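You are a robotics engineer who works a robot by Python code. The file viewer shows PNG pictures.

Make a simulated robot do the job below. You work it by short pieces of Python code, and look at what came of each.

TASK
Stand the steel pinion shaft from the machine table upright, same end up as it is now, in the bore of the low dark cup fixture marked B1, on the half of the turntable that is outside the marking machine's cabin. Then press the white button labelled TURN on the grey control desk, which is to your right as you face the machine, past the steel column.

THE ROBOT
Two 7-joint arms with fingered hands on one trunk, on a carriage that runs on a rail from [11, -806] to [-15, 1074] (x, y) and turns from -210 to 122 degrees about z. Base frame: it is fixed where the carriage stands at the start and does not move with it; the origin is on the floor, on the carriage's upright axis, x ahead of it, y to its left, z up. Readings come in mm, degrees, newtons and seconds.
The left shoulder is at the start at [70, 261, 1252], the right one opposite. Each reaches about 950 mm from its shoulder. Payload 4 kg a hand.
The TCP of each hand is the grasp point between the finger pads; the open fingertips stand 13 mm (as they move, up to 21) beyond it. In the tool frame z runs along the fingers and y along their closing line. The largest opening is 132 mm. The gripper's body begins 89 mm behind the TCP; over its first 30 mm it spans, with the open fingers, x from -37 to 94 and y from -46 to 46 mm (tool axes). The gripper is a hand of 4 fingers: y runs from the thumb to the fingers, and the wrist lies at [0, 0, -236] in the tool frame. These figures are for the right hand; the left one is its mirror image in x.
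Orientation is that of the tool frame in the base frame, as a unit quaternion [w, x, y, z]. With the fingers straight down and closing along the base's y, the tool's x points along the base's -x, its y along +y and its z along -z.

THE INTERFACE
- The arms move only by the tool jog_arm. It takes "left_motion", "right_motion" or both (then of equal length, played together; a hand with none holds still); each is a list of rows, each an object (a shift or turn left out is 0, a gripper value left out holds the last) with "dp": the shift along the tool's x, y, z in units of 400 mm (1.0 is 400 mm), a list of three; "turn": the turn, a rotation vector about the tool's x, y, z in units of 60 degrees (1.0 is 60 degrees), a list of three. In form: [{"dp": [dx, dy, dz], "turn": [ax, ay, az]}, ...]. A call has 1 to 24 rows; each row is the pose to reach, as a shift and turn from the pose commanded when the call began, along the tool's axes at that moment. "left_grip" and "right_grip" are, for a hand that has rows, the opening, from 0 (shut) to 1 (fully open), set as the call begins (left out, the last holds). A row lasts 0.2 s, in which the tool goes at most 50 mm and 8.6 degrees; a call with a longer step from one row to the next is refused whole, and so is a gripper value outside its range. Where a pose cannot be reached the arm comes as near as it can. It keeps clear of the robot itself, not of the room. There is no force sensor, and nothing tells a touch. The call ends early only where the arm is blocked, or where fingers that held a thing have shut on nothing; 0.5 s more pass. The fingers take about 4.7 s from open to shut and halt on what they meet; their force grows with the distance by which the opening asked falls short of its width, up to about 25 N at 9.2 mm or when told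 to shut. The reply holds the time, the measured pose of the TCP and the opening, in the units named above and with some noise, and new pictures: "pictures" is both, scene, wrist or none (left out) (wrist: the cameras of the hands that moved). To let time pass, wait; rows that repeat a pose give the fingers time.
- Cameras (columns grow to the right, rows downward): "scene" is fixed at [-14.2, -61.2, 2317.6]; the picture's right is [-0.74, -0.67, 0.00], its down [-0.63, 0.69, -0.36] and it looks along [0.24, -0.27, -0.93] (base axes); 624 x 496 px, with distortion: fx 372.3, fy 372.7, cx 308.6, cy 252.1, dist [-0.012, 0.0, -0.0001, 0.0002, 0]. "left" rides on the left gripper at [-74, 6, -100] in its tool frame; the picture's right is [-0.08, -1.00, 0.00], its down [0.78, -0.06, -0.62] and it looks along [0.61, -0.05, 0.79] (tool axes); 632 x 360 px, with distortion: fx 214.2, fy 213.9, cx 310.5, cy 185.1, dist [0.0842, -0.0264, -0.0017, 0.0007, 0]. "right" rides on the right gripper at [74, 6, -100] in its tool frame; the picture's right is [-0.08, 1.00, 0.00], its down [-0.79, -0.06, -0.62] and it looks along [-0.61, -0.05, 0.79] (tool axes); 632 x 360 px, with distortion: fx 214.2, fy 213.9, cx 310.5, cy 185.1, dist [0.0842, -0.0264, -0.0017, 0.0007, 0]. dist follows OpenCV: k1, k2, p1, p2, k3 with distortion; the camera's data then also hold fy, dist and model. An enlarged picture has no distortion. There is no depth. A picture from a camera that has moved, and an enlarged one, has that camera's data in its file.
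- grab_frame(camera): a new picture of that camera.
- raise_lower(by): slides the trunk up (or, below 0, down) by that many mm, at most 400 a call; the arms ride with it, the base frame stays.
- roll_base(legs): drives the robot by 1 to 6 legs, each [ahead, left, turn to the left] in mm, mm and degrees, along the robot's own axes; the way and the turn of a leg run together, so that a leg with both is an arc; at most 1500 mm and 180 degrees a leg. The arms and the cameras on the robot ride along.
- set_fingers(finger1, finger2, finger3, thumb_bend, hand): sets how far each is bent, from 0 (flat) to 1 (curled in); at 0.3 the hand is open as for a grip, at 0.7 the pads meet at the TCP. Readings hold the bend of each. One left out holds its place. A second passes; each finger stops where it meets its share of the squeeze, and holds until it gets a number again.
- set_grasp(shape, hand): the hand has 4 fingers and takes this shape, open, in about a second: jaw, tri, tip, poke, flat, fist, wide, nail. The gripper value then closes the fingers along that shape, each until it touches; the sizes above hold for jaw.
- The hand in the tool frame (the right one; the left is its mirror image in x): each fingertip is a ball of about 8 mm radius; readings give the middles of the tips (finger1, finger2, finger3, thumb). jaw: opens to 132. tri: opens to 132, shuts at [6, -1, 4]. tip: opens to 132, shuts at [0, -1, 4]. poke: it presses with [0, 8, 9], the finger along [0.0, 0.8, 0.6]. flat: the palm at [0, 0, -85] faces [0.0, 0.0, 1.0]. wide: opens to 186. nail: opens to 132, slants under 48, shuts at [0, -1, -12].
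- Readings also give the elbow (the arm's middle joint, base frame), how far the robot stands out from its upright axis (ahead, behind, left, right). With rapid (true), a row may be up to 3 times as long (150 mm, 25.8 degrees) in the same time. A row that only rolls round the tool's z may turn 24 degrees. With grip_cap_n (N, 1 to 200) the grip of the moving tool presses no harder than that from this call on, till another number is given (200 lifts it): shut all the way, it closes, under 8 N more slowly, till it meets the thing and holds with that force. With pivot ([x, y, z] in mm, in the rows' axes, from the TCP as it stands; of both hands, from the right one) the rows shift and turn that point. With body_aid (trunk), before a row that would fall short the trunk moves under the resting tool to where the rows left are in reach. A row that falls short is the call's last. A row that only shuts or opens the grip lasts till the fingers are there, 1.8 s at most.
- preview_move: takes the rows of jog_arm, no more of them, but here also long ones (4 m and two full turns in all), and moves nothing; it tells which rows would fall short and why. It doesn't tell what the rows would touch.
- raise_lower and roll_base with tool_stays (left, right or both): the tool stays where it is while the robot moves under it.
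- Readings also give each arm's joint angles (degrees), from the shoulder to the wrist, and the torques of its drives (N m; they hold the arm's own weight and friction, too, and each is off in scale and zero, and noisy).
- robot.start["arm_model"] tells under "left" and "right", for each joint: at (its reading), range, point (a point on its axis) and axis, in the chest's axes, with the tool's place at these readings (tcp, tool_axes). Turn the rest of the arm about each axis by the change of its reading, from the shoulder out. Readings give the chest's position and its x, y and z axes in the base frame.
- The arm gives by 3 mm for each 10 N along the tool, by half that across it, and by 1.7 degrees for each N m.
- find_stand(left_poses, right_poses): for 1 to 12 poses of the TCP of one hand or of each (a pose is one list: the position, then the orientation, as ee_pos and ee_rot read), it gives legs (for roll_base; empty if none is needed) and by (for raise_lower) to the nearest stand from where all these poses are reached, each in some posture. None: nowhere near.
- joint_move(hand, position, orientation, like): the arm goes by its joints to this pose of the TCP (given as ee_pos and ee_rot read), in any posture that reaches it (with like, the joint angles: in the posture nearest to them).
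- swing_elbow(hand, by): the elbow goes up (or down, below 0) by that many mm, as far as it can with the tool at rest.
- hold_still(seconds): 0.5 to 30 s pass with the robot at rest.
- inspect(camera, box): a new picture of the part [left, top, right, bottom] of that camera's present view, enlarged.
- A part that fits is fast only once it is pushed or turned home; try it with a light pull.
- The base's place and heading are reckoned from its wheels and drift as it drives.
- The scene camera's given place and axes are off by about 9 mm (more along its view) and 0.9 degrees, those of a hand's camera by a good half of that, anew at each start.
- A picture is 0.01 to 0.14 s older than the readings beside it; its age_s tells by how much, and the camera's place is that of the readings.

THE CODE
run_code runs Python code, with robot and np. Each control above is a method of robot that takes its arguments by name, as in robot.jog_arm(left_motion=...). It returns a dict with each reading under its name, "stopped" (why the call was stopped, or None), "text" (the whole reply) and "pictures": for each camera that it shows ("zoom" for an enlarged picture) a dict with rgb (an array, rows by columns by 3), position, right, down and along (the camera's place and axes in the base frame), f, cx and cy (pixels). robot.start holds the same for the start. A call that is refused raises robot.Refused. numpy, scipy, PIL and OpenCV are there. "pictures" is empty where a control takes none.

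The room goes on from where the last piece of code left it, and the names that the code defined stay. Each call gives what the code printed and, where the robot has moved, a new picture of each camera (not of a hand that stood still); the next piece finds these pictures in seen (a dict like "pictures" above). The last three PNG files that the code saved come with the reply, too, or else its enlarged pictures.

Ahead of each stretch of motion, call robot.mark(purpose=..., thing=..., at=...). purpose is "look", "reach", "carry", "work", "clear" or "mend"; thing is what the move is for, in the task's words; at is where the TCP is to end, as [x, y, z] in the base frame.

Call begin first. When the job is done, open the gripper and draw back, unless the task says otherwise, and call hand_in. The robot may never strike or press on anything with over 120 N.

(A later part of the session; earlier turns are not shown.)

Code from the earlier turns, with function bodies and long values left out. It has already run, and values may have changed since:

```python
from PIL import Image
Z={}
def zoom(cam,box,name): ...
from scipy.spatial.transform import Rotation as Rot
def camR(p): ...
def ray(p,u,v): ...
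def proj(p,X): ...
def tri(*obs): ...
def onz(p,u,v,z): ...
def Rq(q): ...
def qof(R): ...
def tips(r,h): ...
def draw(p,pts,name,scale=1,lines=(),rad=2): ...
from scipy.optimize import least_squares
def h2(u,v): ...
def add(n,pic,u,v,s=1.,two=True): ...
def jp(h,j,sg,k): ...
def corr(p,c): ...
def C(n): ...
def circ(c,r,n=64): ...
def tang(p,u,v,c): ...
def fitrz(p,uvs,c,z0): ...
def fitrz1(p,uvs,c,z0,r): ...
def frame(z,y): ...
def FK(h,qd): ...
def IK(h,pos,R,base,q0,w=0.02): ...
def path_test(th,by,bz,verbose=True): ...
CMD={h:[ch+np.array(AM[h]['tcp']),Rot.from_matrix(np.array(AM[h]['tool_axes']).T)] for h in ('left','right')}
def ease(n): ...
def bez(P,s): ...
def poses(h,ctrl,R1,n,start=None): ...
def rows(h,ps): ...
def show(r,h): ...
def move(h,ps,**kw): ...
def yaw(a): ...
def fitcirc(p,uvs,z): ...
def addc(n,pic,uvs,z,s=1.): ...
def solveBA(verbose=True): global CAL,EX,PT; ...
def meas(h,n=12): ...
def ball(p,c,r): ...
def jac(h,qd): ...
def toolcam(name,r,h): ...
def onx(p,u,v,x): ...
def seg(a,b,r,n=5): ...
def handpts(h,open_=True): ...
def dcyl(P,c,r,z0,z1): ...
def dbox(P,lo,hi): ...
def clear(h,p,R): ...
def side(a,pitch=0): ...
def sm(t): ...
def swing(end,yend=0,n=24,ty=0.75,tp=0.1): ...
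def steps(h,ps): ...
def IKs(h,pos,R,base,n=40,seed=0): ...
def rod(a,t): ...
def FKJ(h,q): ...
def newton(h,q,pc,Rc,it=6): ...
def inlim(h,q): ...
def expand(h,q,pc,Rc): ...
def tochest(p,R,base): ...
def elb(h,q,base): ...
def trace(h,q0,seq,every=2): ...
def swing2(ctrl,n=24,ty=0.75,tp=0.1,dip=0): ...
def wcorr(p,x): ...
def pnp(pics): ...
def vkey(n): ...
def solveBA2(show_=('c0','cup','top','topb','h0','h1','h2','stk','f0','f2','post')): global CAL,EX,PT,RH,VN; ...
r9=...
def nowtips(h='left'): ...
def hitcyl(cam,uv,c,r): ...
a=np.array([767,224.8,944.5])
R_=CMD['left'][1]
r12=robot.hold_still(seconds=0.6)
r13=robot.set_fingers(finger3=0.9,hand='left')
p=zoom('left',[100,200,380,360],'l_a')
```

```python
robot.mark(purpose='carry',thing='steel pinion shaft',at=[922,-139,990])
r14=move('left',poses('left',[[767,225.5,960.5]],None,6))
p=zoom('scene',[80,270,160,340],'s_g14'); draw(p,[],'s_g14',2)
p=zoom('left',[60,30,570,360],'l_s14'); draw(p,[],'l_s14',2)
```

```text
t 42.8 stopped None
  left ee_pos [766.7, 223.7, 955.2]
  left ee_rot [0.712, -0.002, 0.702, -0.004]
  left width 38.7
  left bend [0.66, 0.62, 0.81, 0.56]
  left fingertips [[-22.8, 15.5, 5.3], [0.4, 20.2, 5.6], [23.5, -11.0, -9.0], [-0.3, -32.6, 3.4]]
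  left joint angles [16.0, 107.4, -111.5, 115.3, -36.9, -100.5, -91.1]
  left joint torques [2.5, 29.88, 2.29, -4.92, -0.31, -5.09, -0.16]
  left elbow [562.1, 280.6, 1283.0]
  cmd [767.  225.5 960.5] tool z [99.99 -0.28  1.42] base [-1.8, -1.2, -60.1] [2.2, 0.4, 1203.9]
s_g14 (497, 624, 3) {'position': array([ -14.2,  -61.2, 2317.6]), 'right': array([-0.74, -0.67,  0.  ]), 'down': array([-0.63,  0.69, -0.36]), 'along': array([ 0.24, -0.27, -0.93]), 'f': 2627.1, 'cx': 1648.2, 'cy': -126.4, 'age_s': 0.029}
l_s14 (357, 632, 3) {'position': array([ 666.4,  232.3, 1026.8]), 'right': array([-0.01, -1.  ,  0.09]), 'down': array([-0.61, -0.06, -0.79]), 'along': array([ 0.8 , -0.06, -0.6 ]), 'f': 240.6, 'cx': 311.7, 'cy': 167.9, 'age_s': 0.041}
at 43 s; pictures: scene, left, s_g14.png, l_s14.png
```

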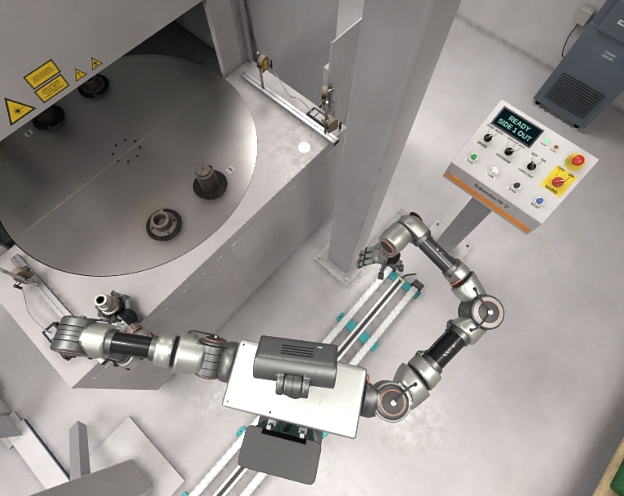

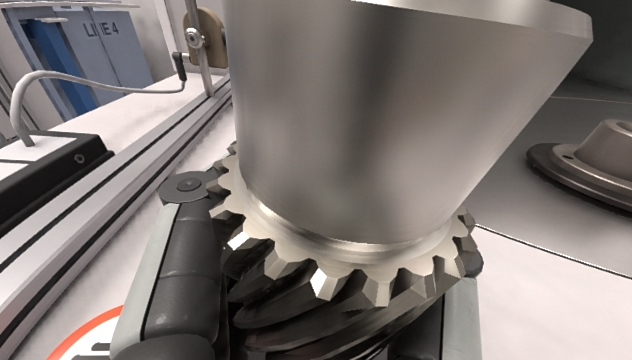

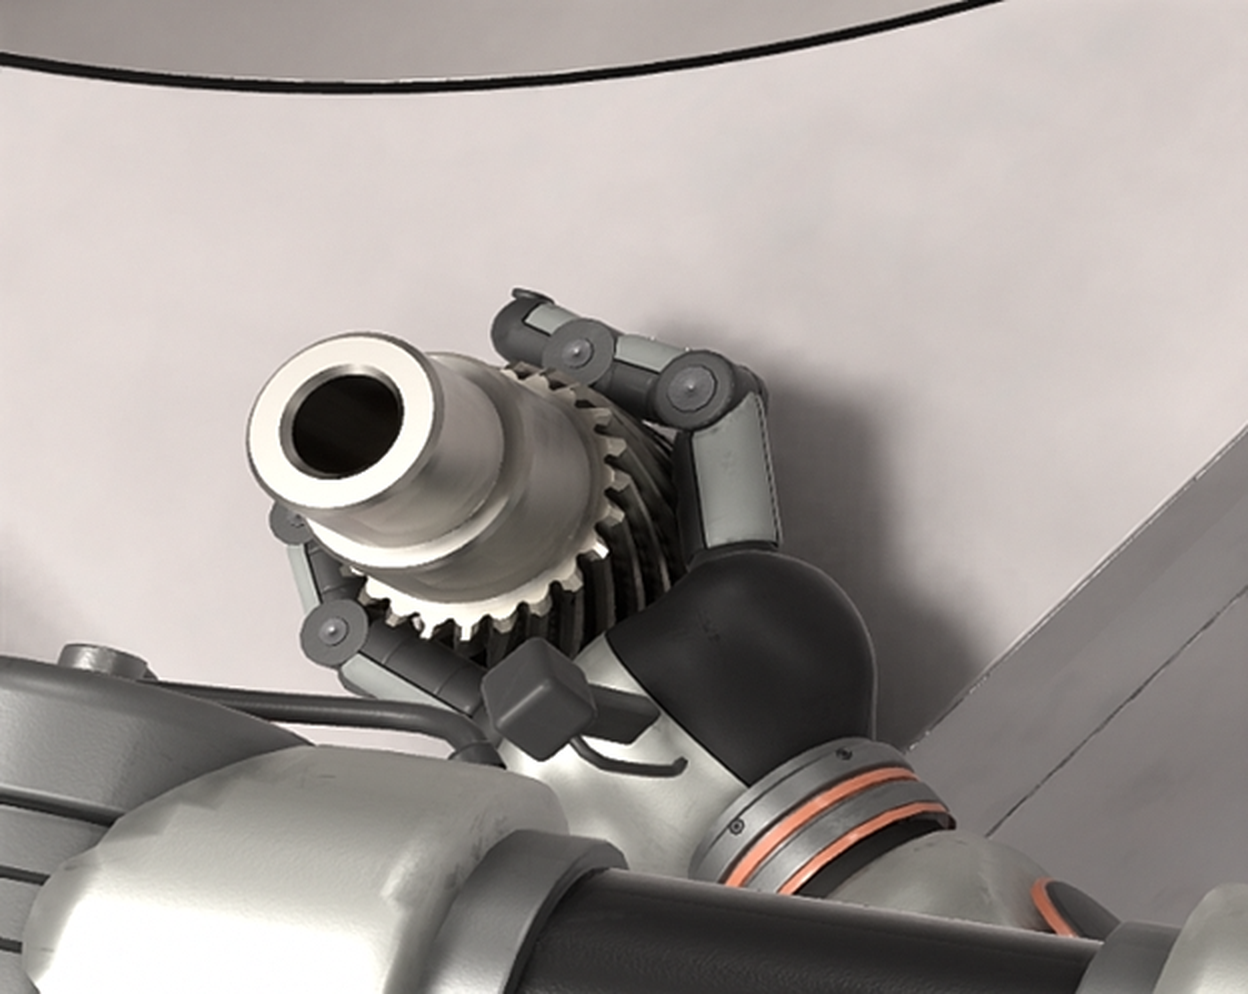

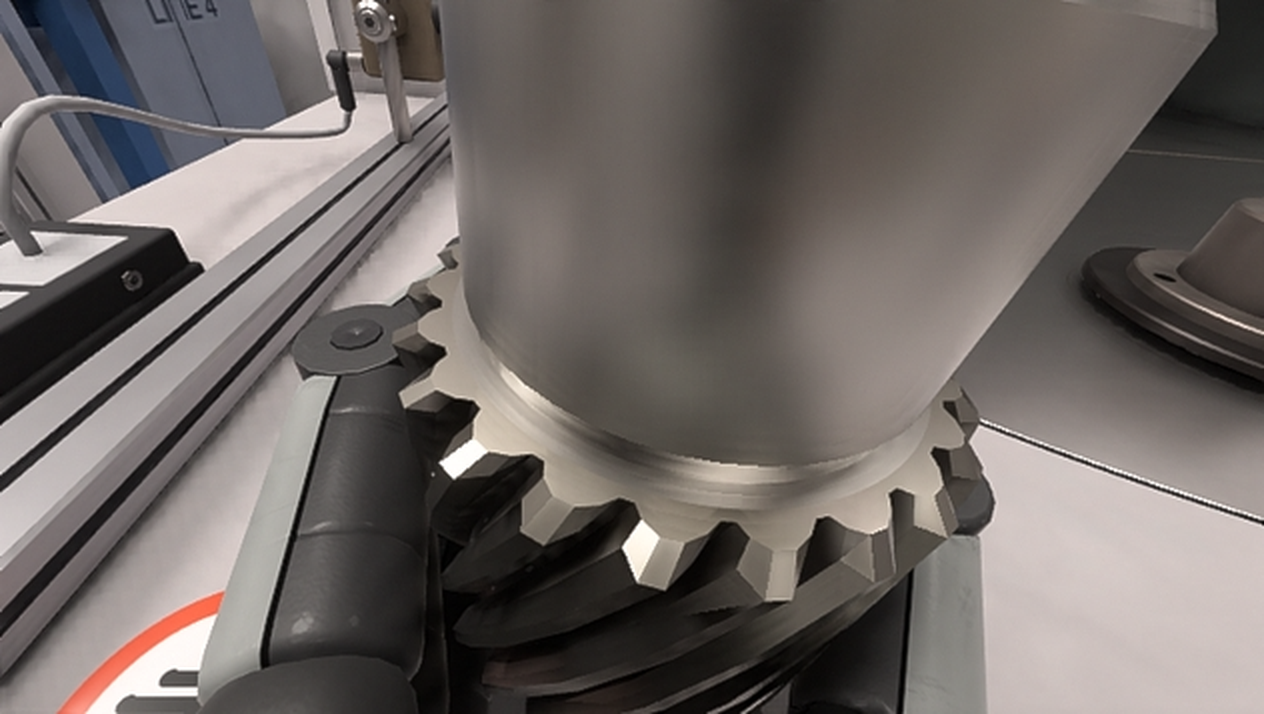

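```python
J=jac('left',r14['left_joint angles']);dt=np.array(r14['left_joint torques'])-r9['left_joint torques'];w=np.linalg.lstsq(J.T,dt,rcond=None)[0];Bz=Rot.from_euler('z',-60.1,degrees=True);print('wrench',Bz.apply(w[:3]),Bz.apply(w[3:]))
LS=171.6
def axis_of(x): 
    a=np.array([np.tan(np.radians(x[3])),np.tan(np.radians(x[4])),1.]);return a/np.linalg.norm(a)
def res_shaft(x,obs):
    a=axis_of(x);c=x[:3];r=[]
    for kind,cam,uvs,rad,h,s in obs:
        for uv in uvs:
            o,d=ray(cam,*h2(*uv))
            if kind=='sil':
                n=np.cross(d,a);r.append((abs((o-c)@n)/np.linalg.norm(n)-rad)/s)
            elif kind=='circ':
                cc=c+h*a;X=o+d*((cc-o)@a)/(d@a);r.append((np.linalg.norm(X-cc)-rad)/s)
            elif kind=='ring':
                dp=d-a*(d@a);op=(o-c)-a*((o-c)@a);A=dp@dp;b=2*dp@op;t=(-b-np.sqrt(max(b*b-4*A*(op@op-rad*rad),0)))/2/A
                r.append(((o+t*d-c)@a-h)/s)
    return np.array(r)
def fit_shaft(obs,x0):
    s=least_squares(res_shaft,x0,args=(obs,));x=s.x;a=axis_of(x)
    print('foot',x[:3],'tilt x,y',x[3:],'top',x[:3]+LS*a,'lowest',x[2]-21*np.hypot(*a[:2]),'\n res',s.fun);return x
o13=[('sil',C('l_s13'),[(395,50),(420,200),(1060,50),(965,235)],28.5,0,.2),('ring',C('l_s13'),[(500,301),(600,337),(700,350),(800,348),(880,330)],28.5,100,.3),
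     ('circ',C('s_g13'),[(242,452),(316,380),(364,426),(290,496)],14.43,LS,.3)]
x13=fit_shaft(o13,[723.6,224.6,902,0,0]);print(res_shaft(np.array([723.6,224.6,902,0,0]),o13))
o14=[('sil',C('l_s14'),[(446,50),(463,280),(1190,70),(980,340)],28.5,0,.2),('ring',C('l_s14'),[(520,377),(620,436),(720,461),(800,465),(880,446)],28.5,100,.3),
     ('circ',C('s_g14'),[(280,432),(352,364),(405,412),(333,481)],14.43,LS,.3)]
x14=fit_shaft(o14,[723.6,224.6,902,0,0])
```

```text
wrench [ 3.82  2.09 20.34] [-0.04  0.63 -0.28]
foot [717.91 223.13 900.76] tilt x,y [2.06 0.59] top [ 724.07  224.91 1072.24] lowest 899.9747266383285 
 res [-0.67  0.39  0.12  0.39 -0.4  -0.74 -0.05  0.32  0.69  1.16  0.02  0.94 -0.11]
[  0.84   2.14   5.36   7.8   -7.55  -7.27  -6.61  -7.2  -11.05  -0.19  -0.98   0.74   0.41]
foot [724.74 229.57 901.19] tilt x,y [-1.8  -4.93] top [ 719.38  214.83 1072.07] lowest 899.2714872517233 
 res [  0.03  -2.48   3.14   5.7    3.63   2.37   2.28   0.53 -12.67   4.73   0.29  -5.57   1.9 ]
at 43 s; pictures: none, as the robot has not moved
```

```python
t13=[(402,384),(489,443),(622,485),(766,495),(881,471),(948,428),(364,327),(358,273)]
def mk(lc,sc,sil,ring,teeth,top,d):
    o=[('sil',lc,sil,d[0],0,.15),('circ',lc,teeth,d[2],d[3],.2)]
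    if ring:o.append(('ring',lc,ring,d[0],d[1],.3))
    if top:o.append(('circ',sc,top,14.43,LS,.6))
    return o
x0=np.array([723.67,224.6,902,0,0]);sil13=[(395,50),(420,200),(1060,50),(965,235)];ring13=[(500,301),(600,337),(700,350),(800,348)]
def f(y): return np.r_[res_shaft(x0,mk(wcorr(C('l_s13'),y[:6]),None,sil13,ring13,t13,None,y[6:])),y[:3]/1.,y[3:6]/.2,(y[6]-28.5)/.2,(y[8]-36.4)/.3]
s=least_squares(f,[0,0,0,0,0,0,28.5,98,36.4,93.5]);print(s.x,s.fun);DIM=s.x[6:];off13=s.x[:6]
t14=[(402,402),(445,472),(532,537),(655,586),(778,600),(885,578),(955,537),(395,338)]
for top in(None,[(280,432),(352,364),(405,412),(333,481)]):
    x14=fit_shaft(mk(wcorr(C('l_s14'),off13*.5),C('s_g14'),[(446,50),(463,280),(1190,70),(980,340)],[(520,377),(620,436),(720,461),(800,465)],t14,top,DIM),x0)
```

```text
[ 1.42  0.27  0.   -0.04 -0.04  0.02 28.63 99.11 36.33 92.46] [-1.26  0.35 -0.92  2.27  0.37  0.46  0.09  0.2  -0.32 -1.48 -0.12  0.65 -0.77 -0.48  0.49  0.77  1.42  0.27  0.   -0.21 -0.21  0.1   0.65 -0.23]
foot [722.22 225.79 903.46] tilt x,y [-0.62 -3.32] top [ 720.37  215.86 1074.76] lowest 902.2227989989019 
 res [-0.16 -0.36  0.51 -0.78  0.63  1.02 -0.36 -0.65 -0.63 -0.88  1.38 -0.17  0.12 -0.7  -0.14 -0.19]
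foot [723.39 225.87 903.61] tilt x,y [-1.26 -3.35] top [ 719.63  215.83 1074.87] lowest 902.2969438188098 
 res [-0.54 -0.39 -0.76 -0.87  0.87  1.2  -0.29 -0.63 -0.47 -0.44  2.11 -0.13  0.26 -0.38  0.22  0.1  -1.24 -0.43  1.31  1.05]
at 43 s; pictures: none, as the robot has not moved
```

```python
def about(h,piv,rv,dp):
    R=Rot.from_rotvec(np.radians(rv));p0,R0=CMD[h];return np.array(piv)+R.apply(p0-np.array(piv))+dp,R*R0
p1,R1=about('left',[723,226,908],[-3.5,1.0,0],[0,0,10])
r15=move('left',poses('left',[p1],R1,6))
p=zoom('scene',[80,270,160,340],'s_g15'); draw(p,[],'s_g15',2)
p=zoom('left',[60,30,570,360],'l_s15'); draw(p,[],'l_s15',2)
def wrench(r,r0):
    J=jac('left',r['left_joint angles']);dt=np.array(r['left_joint torques'])-r0['left_joint torques'];w=np.linalg.lstsq(J.T,dt,rcond=None)[0];print('wrench',Bz.apply(w[:3]),Bz.apply(w[3:]))
wrench(r15,r9)
```

```text
t 44.6 stopped None
  left ee_pos [768.9, 228.9, 967.9]
  left ee_rot [0.705, -0.022, 0.709, -0.023]
  left width 38.7
  left bend [0.66, 0.62, 0.79, 0.56]
  left fingertips [[-22.8, 15.5, 5.3], [0.4, 20.2, 5.6], [23.2, -7.3, -6.9], [0.6, -33.8, 4.1]]
  left joint angles [16.2, 110.4, -111.3, 116.8, -37.7, -98.0, -87.7]
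  left joint torques [1.98, 33.25, 3.34, -4.39, -0.69, -6.15, 0.03]
  left elbow [553.3, 281.8, 1301.1]
  cmd [767.91 228.68 969.66] tool z [100.    -0.16  -0.56] base [-1.8, -1.1, -60.1] [2.6, 0.9, 1204.1]
s_g15 (497, 624, 3) {'position': array([ -14.2,  -61.2, 2317.6]), 'right': array([-0.74, -0.67,  0.  ]), 'down': array([-0.63,  0.69, -0.36]), 'along': array([ 0.24, -0.27, -0.93]), 'f': 2627.1, 'cx': 1648.2, 'cy': -126.4, 'age_s': 0.031}
l_s15 (357, 632, 3) {'position': array([ 668.8,  239.8, 1041.3]), 'right': array([-0.  , -0.99,  0.14]), 'down': array([-0.62, -0.11, -0.78]), 'along': array([ 0.78, -0.09, -0.61]), 'f': 240.6, 'cx': 311.7, 'cy': 167.9, 'age_s': 0.043}
wrench [ 0.99  1.57 31.17] [-0.03  2.28 -0.43]
at 45 s; pictures: scene, left, s_g15.png, l_s15.png
```

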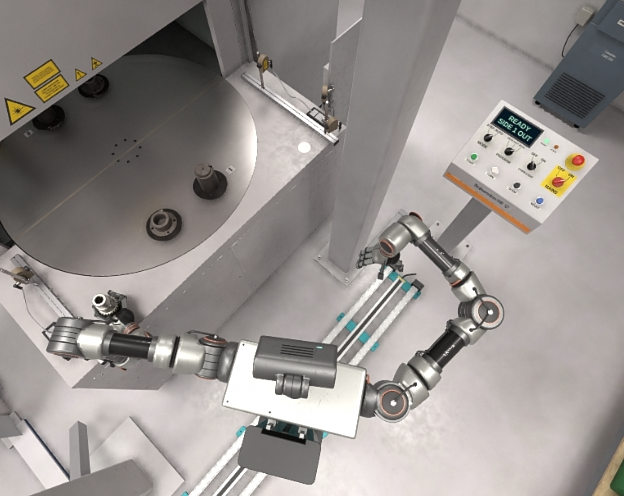

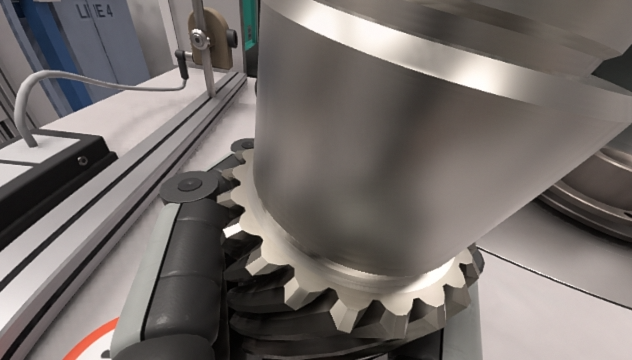

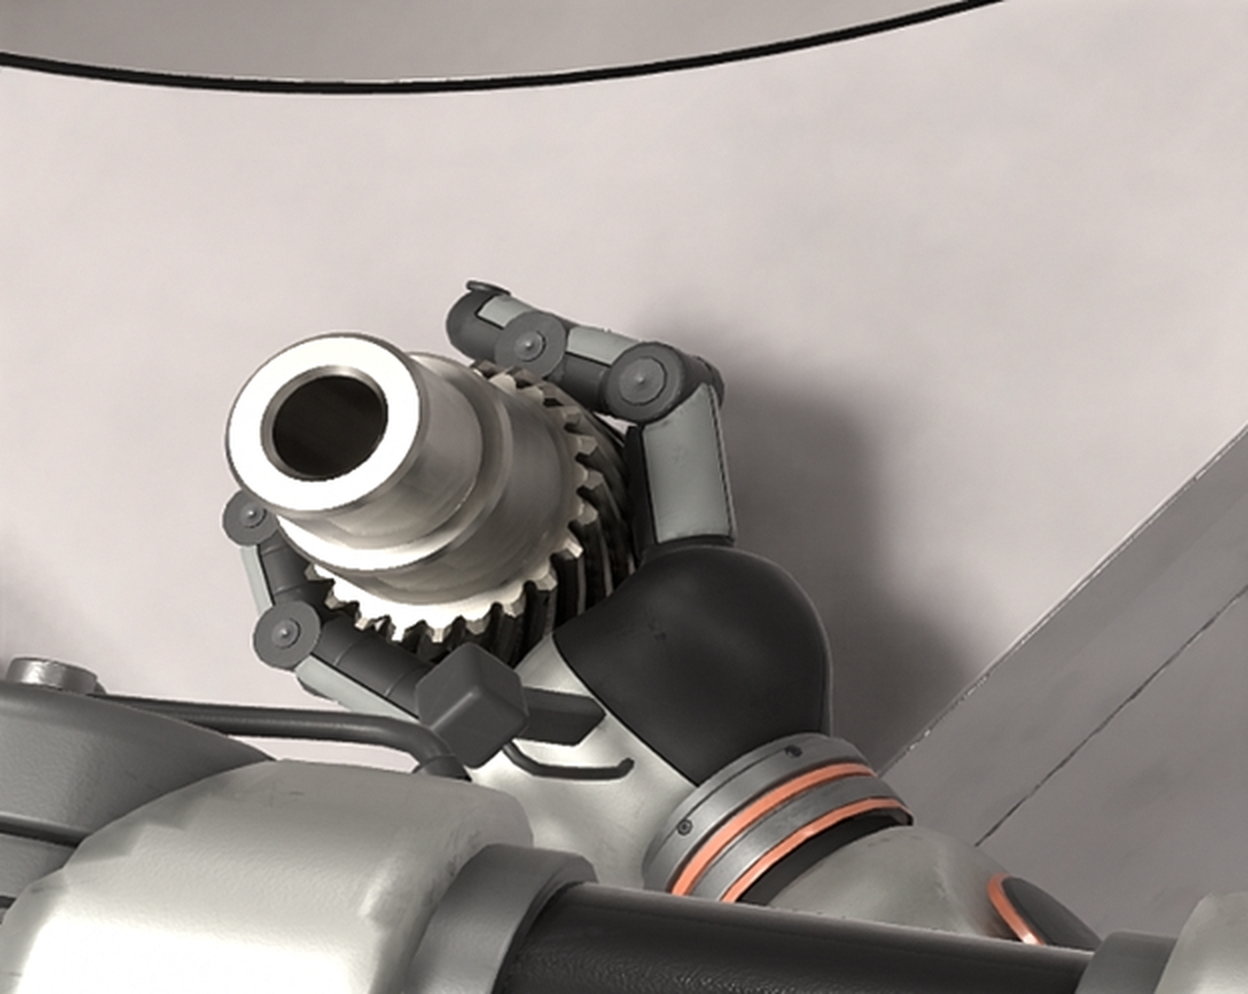

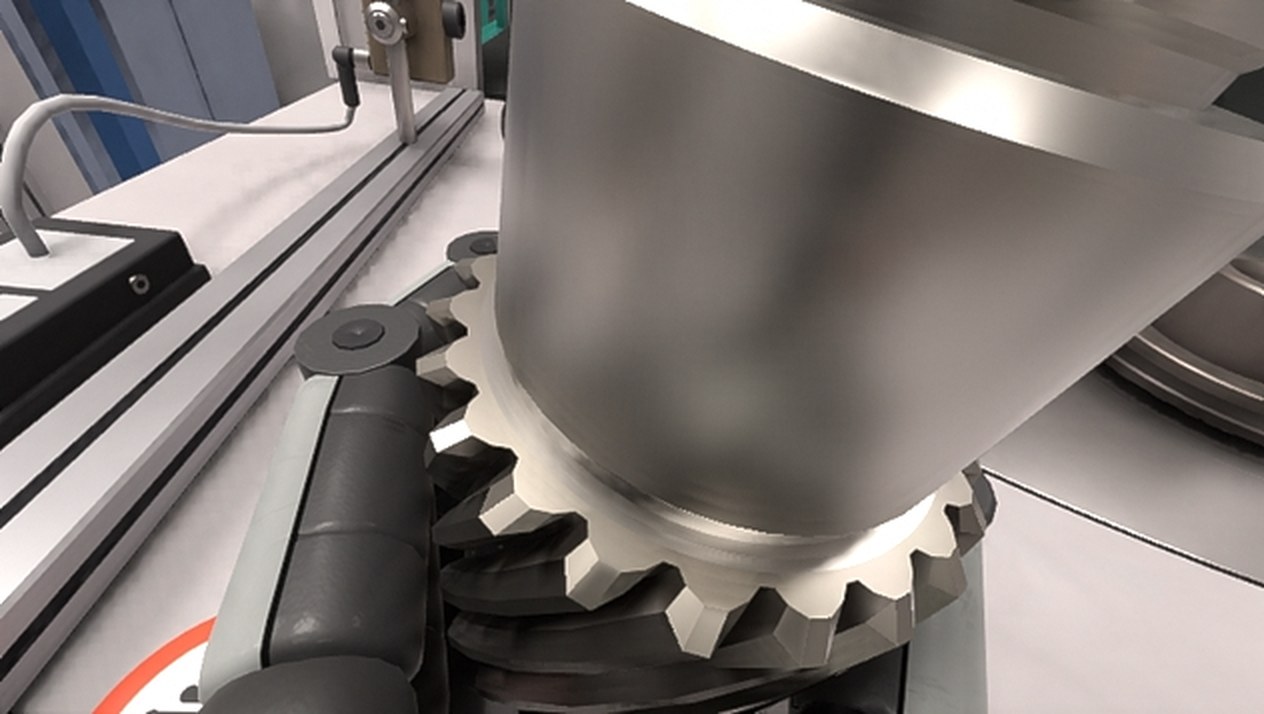

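```python
t15=[(432,444),(486,526),(582,604),(697,657),(815,667),(905,643),(960,590),(416,367)]
for top in(None,[(262,432),(335,366),(390,412),(316,481)]):
    x15=fit_shaft(mk(wcorr(C('l_s15'),off13*.5),C('s_g15'),[(509,50),(496,290),(1240,248),(1000,442)],[(560,430),(650,496),(750,529),(850,533)],t15,top,DIM),x0)
def inhand(x,r):
    R=Rq(r['left_ee_rot']).inv();a=R.apply(axis_of(x));f=R.apply(x[:3]-r['left_ee_pos'])
    print('in hand: foot',f,'gear bottom',f+34*a,'axis deg',np.degrees(np.arcsin(a[1:])));return f,a
inhand(x0,r13);inhand(x14,r14);inhand(x15,r15)
```

```text
foot [725.46 231.49 914.81] tilt x,y [-3.09 -5.19] top [ 716.23  215.99 1085.46] lowest 912.6009394534991 
 res [ 0.32 -1.8   0.06  0.26  0.87  0.12 -0.52  0.63 -0.07  0.3  -0.35  0.97  0.28 -0.95  0.25  0.79]
foot [726.08 231.29 914.92] tilt x,y [-3.45 -5.08] top [ 715.8   216.12 1085.54] lowest 912.6811563423104 
 res [-0.13 -1.78 -0.61  0.1   1.03  0.22 -0.46  0.73  0.12  0.57 -0.1   1.14  0.42 -0.78  0.4   0.81 -0.66 -1.07  0.49  0.3 ]
in hand: foot [ 41.6   -2.57 -43.81] gear bottom [  7.6   -2.57 -43.81] axis deg [ 0. -0.]
in hand: foot [ 50.95   2.48 -44.04] gear bottom [ 17.03   0.2  -44.3 ] axis deg [-3.84 -0.44]
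in hand: foot [ 52.96   5.7  -42.52] gear bottom [ 19.43   0.55 -44.75] axis deg [-8.71 -3.75]
at 45 s; pictures: none, as the robot has not moved
```

```python
p1,R1=about('left',[722,226,960],[-5.3,3.3,0],[3,-3,72])
ps=poses('left',[p1],R1,11)
more=[(p1+np.array([157,-348,0])*s,R1) for s in np.linspace(.1,1,10)]+[(p1+[157,-348,-45],R1)]
pv=robot.preview_move(left_motion=rows('left',ps+more));print(pv['text'])
if 'every row is in reach' in pv['text']:
    r16=move('left',ps)
    p=zoom('scene',[65,260,145,330],'s_g16'); draw(p,[],'s_g16',2)
    p=zoom('left',[60,30,570,360],'l_s16'); draw(p,[],'l_s16',2)
    wrench(r16,r9)
```

```text
every row is in reach
left fingertips at the last pose, as now bent (base frame): [[935.0, -104.0, 1014.0], [933.0, -103.0, 991.0], [919.0, -133.0, 973.0], [932.0, -156.0, 999.0]]
t 47.6 stopped None
  left ee_pos [774.3, 226.6, 1034.4]
  left ee_rot [0.68, -0.055, 0.729, -0.055]
  left width 38.7
  left bend [0.66, 0.62, 0.79, 0.56]
  left fingertips [[-22.8, 15.5, 5.3], [0.4, 20.2, 5.6], [22.5, -6.0, -7.1], [0.6, -33.8, 4.1]]
  left joint angles [17.9, 123.2, -108.8, 123.5, -40.1, -86.5, -83.9]
  left joint torques [1.45, 32.13, 4.93, -5.81, -0.5, -6.14, 0.01]
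  left elbow [511.7, 287.8, 1381.0]
  cmd [ 771.38  226.44 1038.71] tool z [99.76 -0.54 -6.9 ] base [-1.8, -1.1, -60.1] [3.3, 1.7, 1214.7]
s_g16 (497, 624, 3) {'position': array([ -14.2,  -61.2, 2317.6]), 'right': array([-0.74, -0.67,  0.  ]), 'down': array([-0.63,  0.69, -0.36]), 'along': array([ 0.24, -0.27, -0.93]), 'f': 2627.1, 'cx': 1755.2, 'cy': -55.7, 'age_s': 0.035}
l_s16 (357, 632, 3) {'position': array([ 679.8,  245.4, 1113.1]), 'right': array([ 0.01, -0.97,  0.23]), 'down': array([-0.67, -0.18, -0.72]), 'along': array([ 0.74, -0.15, -0.65]), 'f': 240.6, 'cx': 311.7, 'cy': 167.9, 'age_s': 0.047}
wrench [ 4.29  0.67 28.15] [ 0.33  1.86 -0.55]
at 48 s; pictures: scene, left, s_g16.png, l_s16.png
```

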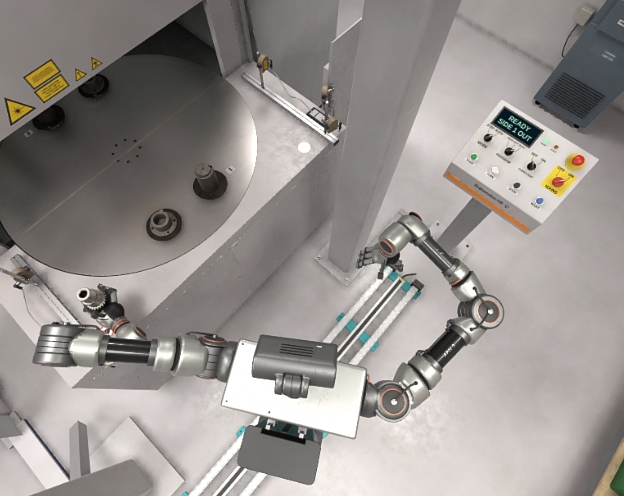

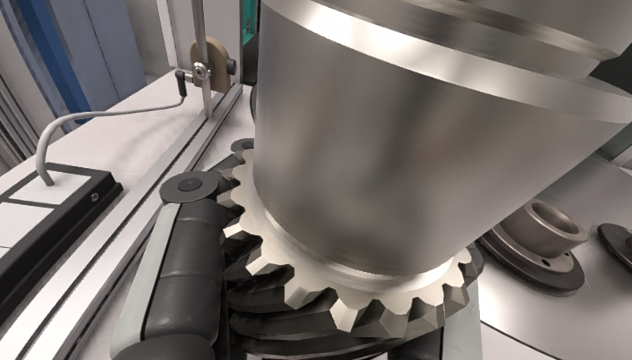

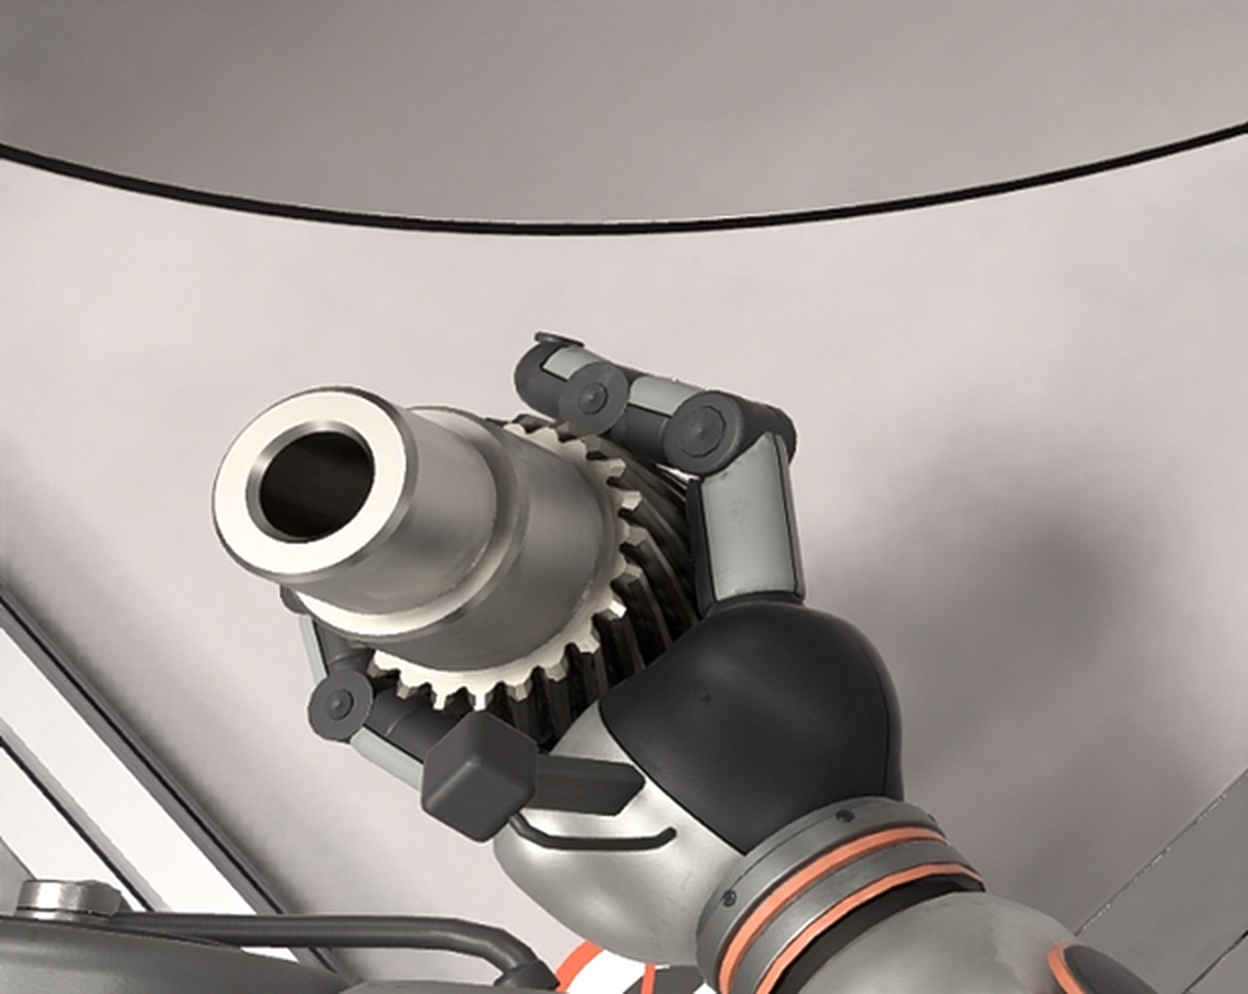

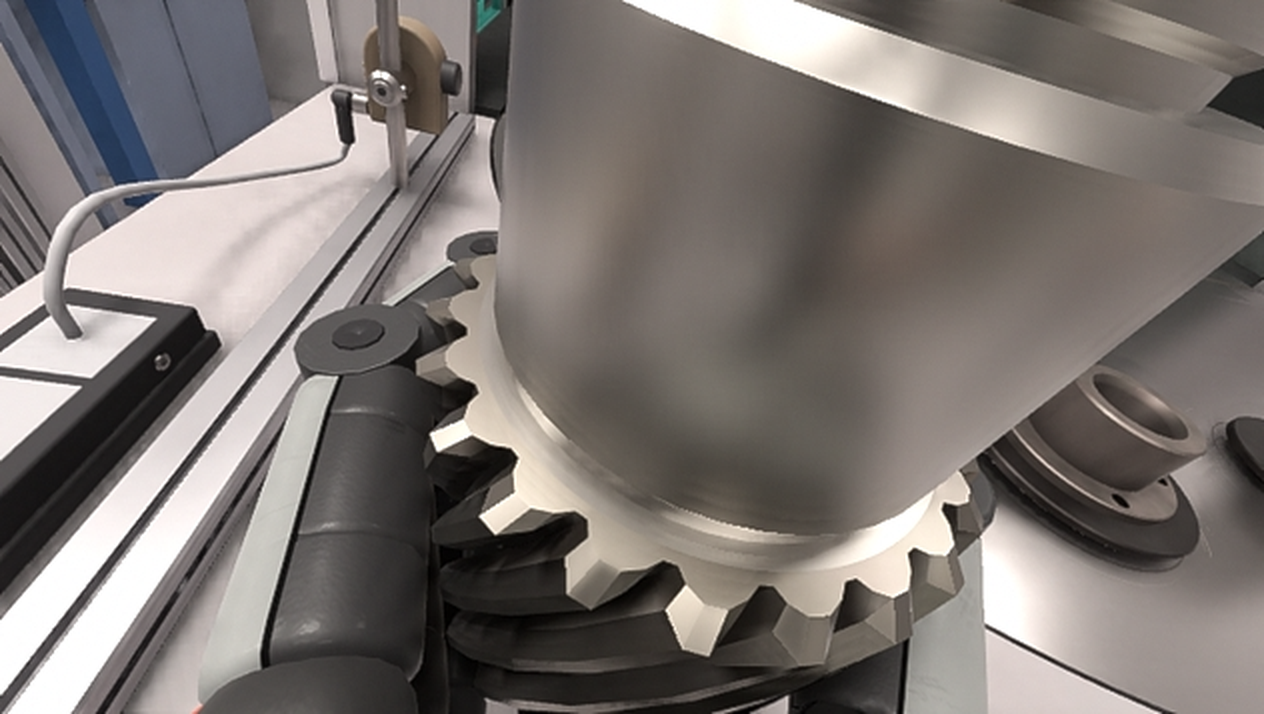

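```python
t16=[(431,444),(485,526),(580,603),(695,656),(812,666),(903,641),(959,590),(415,367)]
for top in(None,[(246,494),(325,420),(379,470),(300,543)]):
    x16=fit_shaft(mk(C('l_s16'),C('s_g16'),[(508,50),(495,290),(1240,246),(1000,439)],[(560,431),(650,496),(750,529),(850,532)],t16,top,DIM),x0+[0,0,80,0,0]);FA=inhand(x16,r16)
p=zoom('left',[490,190,600,290],'l_cup16'); draw(C('l_cup16'),[PT['h0'],PT['h1']],'l_cup16',2,lines=[circ(PT['cup'],26.5)])
```

```text
foot [727.34 225.45 984.43] tilt x,y [0.71 0.03] top [ 729.46  225.55 1156.01] lowest 984.1660787096301 
 res [ 0.18 -1.82  0.23 -0.02  0.92  0.22 -0.47  0.64 -0.12 -0.04  0.09  0.98  0.17 -0.88  0.1   0.87]
in hand: foot [ 52.67   6.86 -43.39] gear bottom [ 19.13   1.61 -45.32] axis deg [-8.89 -3.25]
foot [727.97 225.94 984.41] tilt x,y [ 0.37 -0.24] top [ 729.09  225.22 1156.  ] lowest 984.2441920133779 
 res [ 0.72 -1.88 -0.88 -0.22  0.96  0.29 -0.44  0.69  0.1   0.47  1.02  0.84  0.21 -0.68  0.41  1.11 -1.01 -0.32  2.37  0.45]
in hand: foot [ 52.57   7.35 -42.77] gear bottom [ 19.07   1.94 -44.89] axis deg [-9.16 -3.58]
l_cup16 (357, 632, 3) {'position': array([ 679.8,  245.4, 1113.1]), 'right': array([ 0.01, -0.97,  0.23]), 'down': array([-0.67, -0.18, -0.72]), 'along': array([ 0.74, -0.15, -0.65]), 'f': 804.4, 'cx': -513.8, 'cy': -18.7, 'age_s': 0.047}
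at 48 s; pictures: l_cup16.png
```

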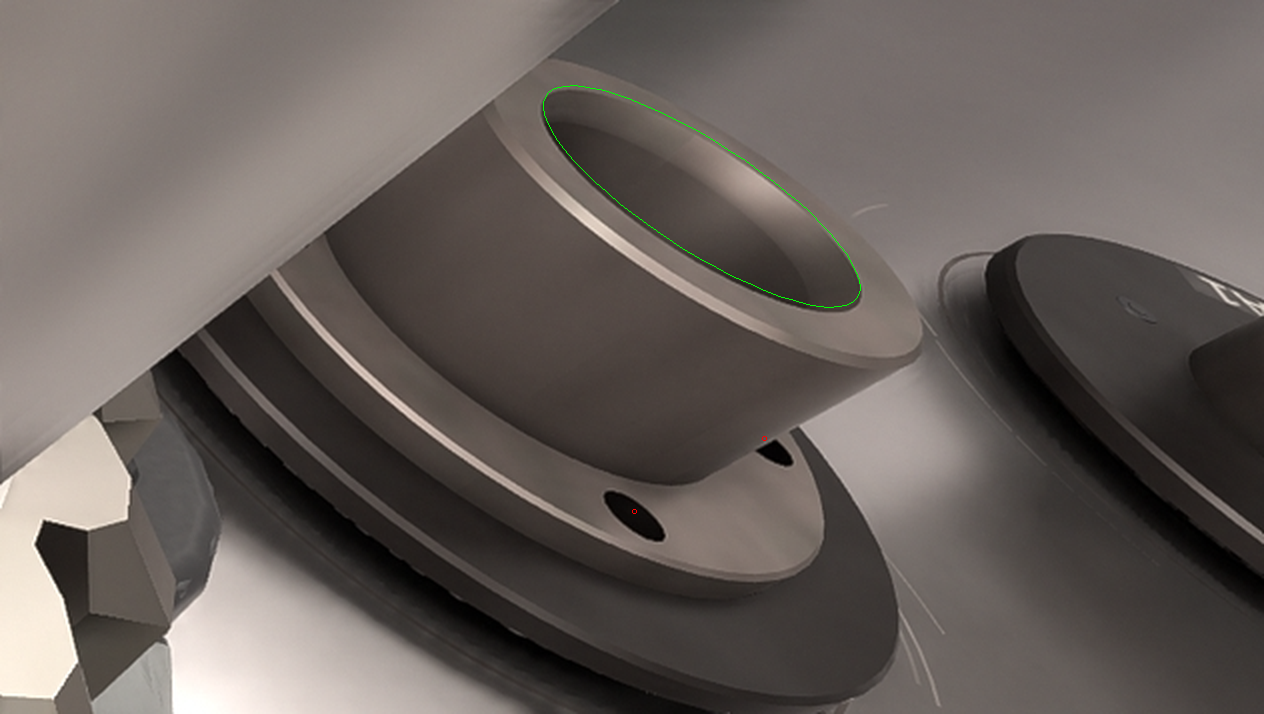

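```python
def ease(n):
    t=np.arange(1,n+1)/n; return 0.1*t+0.9*(3*t**2-2*t**3)
p0=CMD['left'][0];d=np.array([154,-350.5,0])
ps=poses('left',[p0+d*.5+[0,0,20],p0+d+[0,0,-3]],None,24)
pv=robot.preview_move(left_motion=rows('left',ps));print(pv['text'])
if 'every row is in reach' in pv['text']:
    robot.mark(purpose='carry',thing='steel pinion shaft',at=[928,-124,1001])
    r17=move('left',ps)
    p=zoom('scene',[105,175,195,247],'s_g17'); draw(C('s_g17'),[],'s_g17',2,lines=[circ(PT['cup'],26.5)])
    p=zoom('left',[60,30,570,360],'l_s17'); draw(p,[],'l_s17',2)
```

```text
every row is in reach
left fingertips at the last pose, as now bent (base frame): [[932.0, -106.0, 1056.0], [930.0, -105.0, 1033.0], [916.0, -134.0, 1015.0], [929.0, -158.0, 1041.0]]
t 53.6 stopped None
  left ee_pos [923.4, -123.9, 1037.0]
  left ee_rot [0.677, -0.053, 0.732, -0.055]
  left width 38.7
  left bend [0.66, 0.62, 0.79, 0.56]
  left fingertips [[-22.8, 15.5, 5.3], [0.4, 20.2, 5.6], [22.5, -6.0, -7.1], [0.6, -33.8, 4.1]]
  left joint angles [31.8, 79.4, -59.7, 100.1, -14.8, -80.0, -146.6]
  left joint torques [22.83, 26.62, 18.85, -0.73, -5.83, -2.55, -0.01]
  left elbow [606.8, 192.8, 1145.6]
  cmd [ 925.38 -124.06 1035.71] tool z [99.7  -0.88 -7.73] base [-1.8, -1.1, -60.1] [5.0, -2.3, 1217.0]
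s_g17 (497, 624, 3) {'position': array([ -14.2,  -61.2, 2317.6]), 'right': array([-0.74, -0.67,  0.  ]), 'down': array([-0.63,  0.69, -0.36]), 'along': array([ 0.24, -0.27, -0.93]), 'f': 2558.4, 'cx': 1405.4, 'cy': 531.6, 'age_s': 0.029}
l_s17 (357, 632, 3) {'position': array([ 829.1, -106.9, 1115. ]), 'right': array([ 0.01, -0.97,  0.23]), 'down': array([-0.68, -0.18, -0.72]), 'along': array([ 0.74, -0.15, -0.66]), 'f': 240.6, 'cx': 311.7, 'cy': 167.9, 'age_s': 0.041}
at 54 s; pictures: scene, left, s_g17.png, l_s17.png
```

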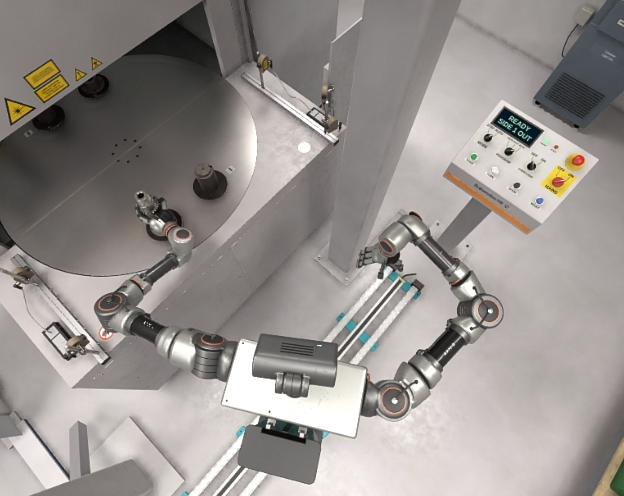

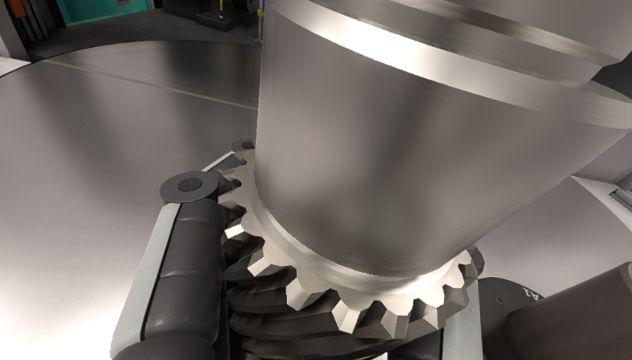

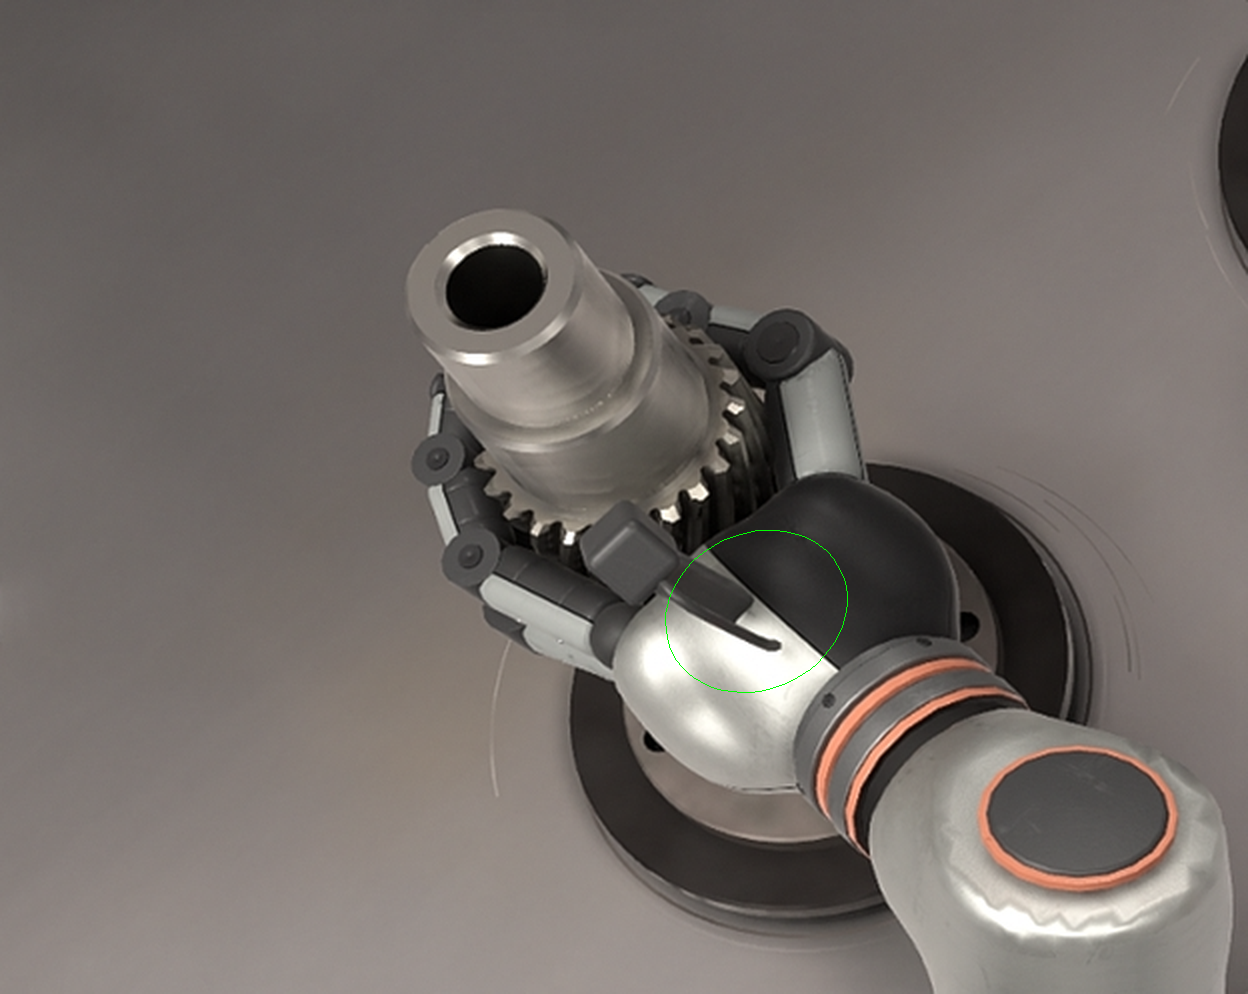

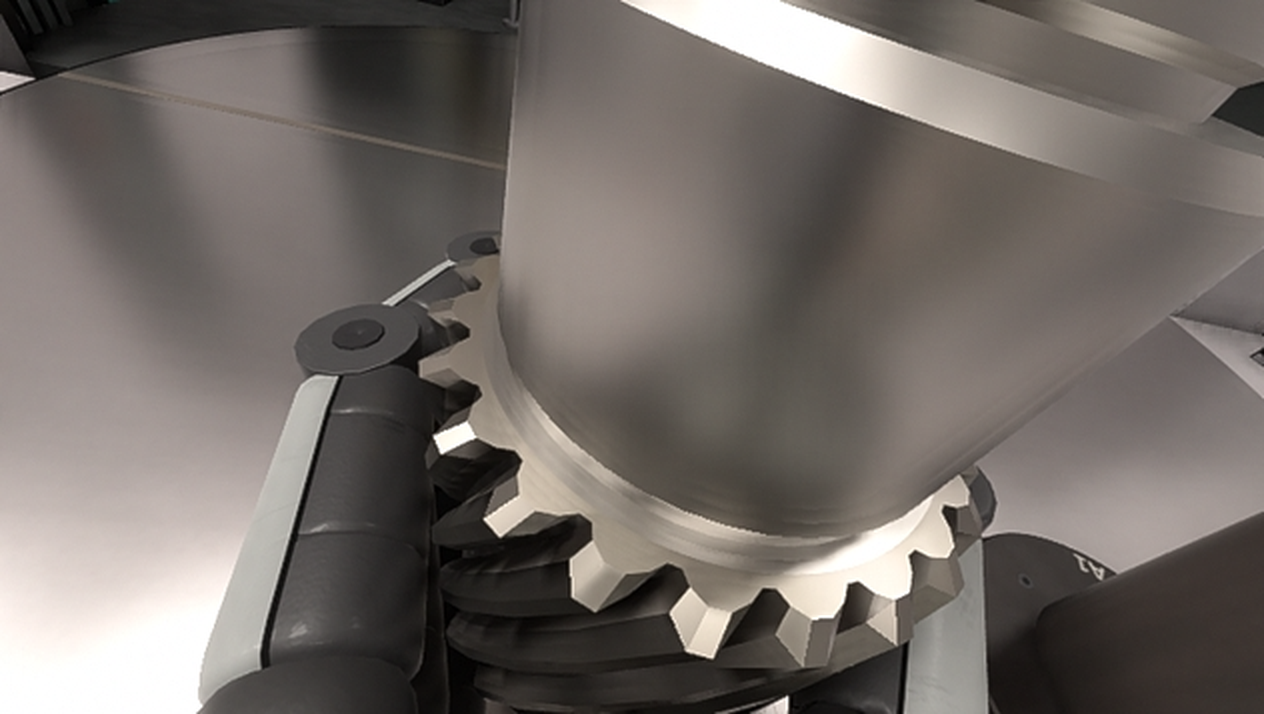

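```python
t17=[(436,447),(490,529),(586,607),(700,659),(817,668),(905,643),(960,591),(420,370)]
p=zoom('scene',[120,182,170,222],'s_t17'); draw(p,[],'s_t17',2)
for top in(None,[(436,290),(500,232),(549,272),(484,330)]):
    x17=fit_shaft(mk(C('l_s17'),C('s_g17'),[(515,50),(499,290),(1240,263),(1000,446)],[(560,431),(650,498),(750,531),(850,535)],t17,top,DIM),[880,-124,984,0,0]);FA=inhand(x17,r17)
for r in (r9,r13,r14,r15,r16,r17):
    p_,R,_,_=FKJ('left',np.array(r['left_joint angles']));Bm=Rot.from_matrix(np.array(r['chest axes']).T)
    print(Bm.apply(p_)+r['chest position']-r['left_ee_pos'],np.degrees((Bm*Rot.from_matrix(R)*Rq(r['left_ee_rot']).inv()).as_rotvec()),r['chest axes'][2])
for n,r in(('l_s9',r9),('l_s13',r13),('l_s14',r14),('l_s15',r15),('l_s16',r16),('l_s17',r17)):
    print(Rq(r['left_ee_rot']).inv().apply(Z[n]['position']-r['left_ee_pos']))
p=zoom('left',[470,265,580,345],'l_a1'); Image.fromarray((255*(p['rgb']/255.)**.6).astype(np.uint8)).resize((1264,714)).save('l_a1.png')
p=zoom('scene',[180,158,240,206],'s_a1'); Image.fromarray((255*(p['rgb']/255.)**.6).astype(np.uint8)).resize((1248,994)).save('s_a1.png')
```

```text
s_t17 (497, 624, 3) {'position': array([ -14.2,  -61.2, 2317.6]), 'right': array([-0.74, -0.67,  0.  ]), 'down': array([-0.63,  0.69, -0.36]), 'along': array([ 0.24, -0.27, -0.93]), 'f': 4604.1, 'cx': 2341.2, 'cy': 869.3, 'age_s': 0.029}
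foot [ 876.53 -127.14  985.81] tilt x,y [ 0.57 -0.16] top [ 878.25 -127.62 1157.4 ] lowest 985.5907905625668 
 res [-0.13 -1.74  0.59 -0.14  0.99  0.4  -0.21  0.82  0.01  0.18  0.13  0.58 -0.3  -1.14  0.56  1.53]
in hand: foot [ 54.57   4.74 -42.74] gear bottom [ 21.06  -0.54 -45.03] axis deg [-8.92 -3.86]
foot [ 876.02 -126.8   985.76] tilt x,y [ 0.86 -0.35] top [ 878.58 -127.84 1157.34] lowest 985.4224666781193 
 res [ 0.42 -1.83  0.97 -0.07  0.82  0.32 -0.25  0.73 -0.16 -0.03 -0.01  0.31 -0.51 -1.36  0.4   1.51  0.33  0.91 -0.15 -0.49]
in hand: foot [ 54.61   5.08 -43.26] gear bottom [ 21.11  -0.3  -45.37] axis deg [-9.11 -3.57]
[-0.67  0.29  0.78] [ 0.07  0.04 -0.03] [0.0001, 0.0, 1.0]
[-1.56 -1.02  0.13] [-0.13  0.09 -0.01] [0.0001, 0.0005, 1.0]
[ 1.    0.85 -0.93] [ 0.12  0.03 -0.14] [0.0024, 0.0006, 1.0]
[ 0.81 -0.51 -0.44] [-0.04 -0.11 -0.17] [0.0027, 0.0009, 1.0]
[-0.22  0.87  1.35] [-0.06  0.06 -0.02] [0.0033, 0.0009, 1.0]
[ 1.1  -2.18 -1.46] [-0.04  0.1   0.04] [0.0036, -0.0005, 1.0]
[ -74.61    6.66 -100.32]
[ -74.      5.23 -102.35]
[-73.08   7.7  -99.3 ]
[ -73.37    6.09 -100.53]
[-73.95   6.88 -99.81]
[ -72.11    5.22 -100.19]
l_a1 (357, 632, 3) {'position': array([ 829.1, -106.9, 1115. ]), 'right': array([ 0.01, -0.97,  0.23]), 'down': array([-0.68, -0.18, -0.72]), 'along': array([ 0.74, -0.15, -0.66]), 'f': 1001.1, 'cx': -627.9, 'cy': -352.7, 'age_s': 0.041}
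s_a1 (497, 624, 3) {'position': array([ -14.2,  -61.2, 2317.6]), 'right': array([-0.74, -0.67,  0.  ]), 'down': array([-0.63,  0.69, -0.36]), 'along': array([ 0.24, -0.27, -0.93]), 'f': 3842.0, 'cx': 1331.5, 'cy': 972.0, 'age_s': 0.029}
at 54 s; pictures: s_t17.png, l_a1.png, s_a1.png
```

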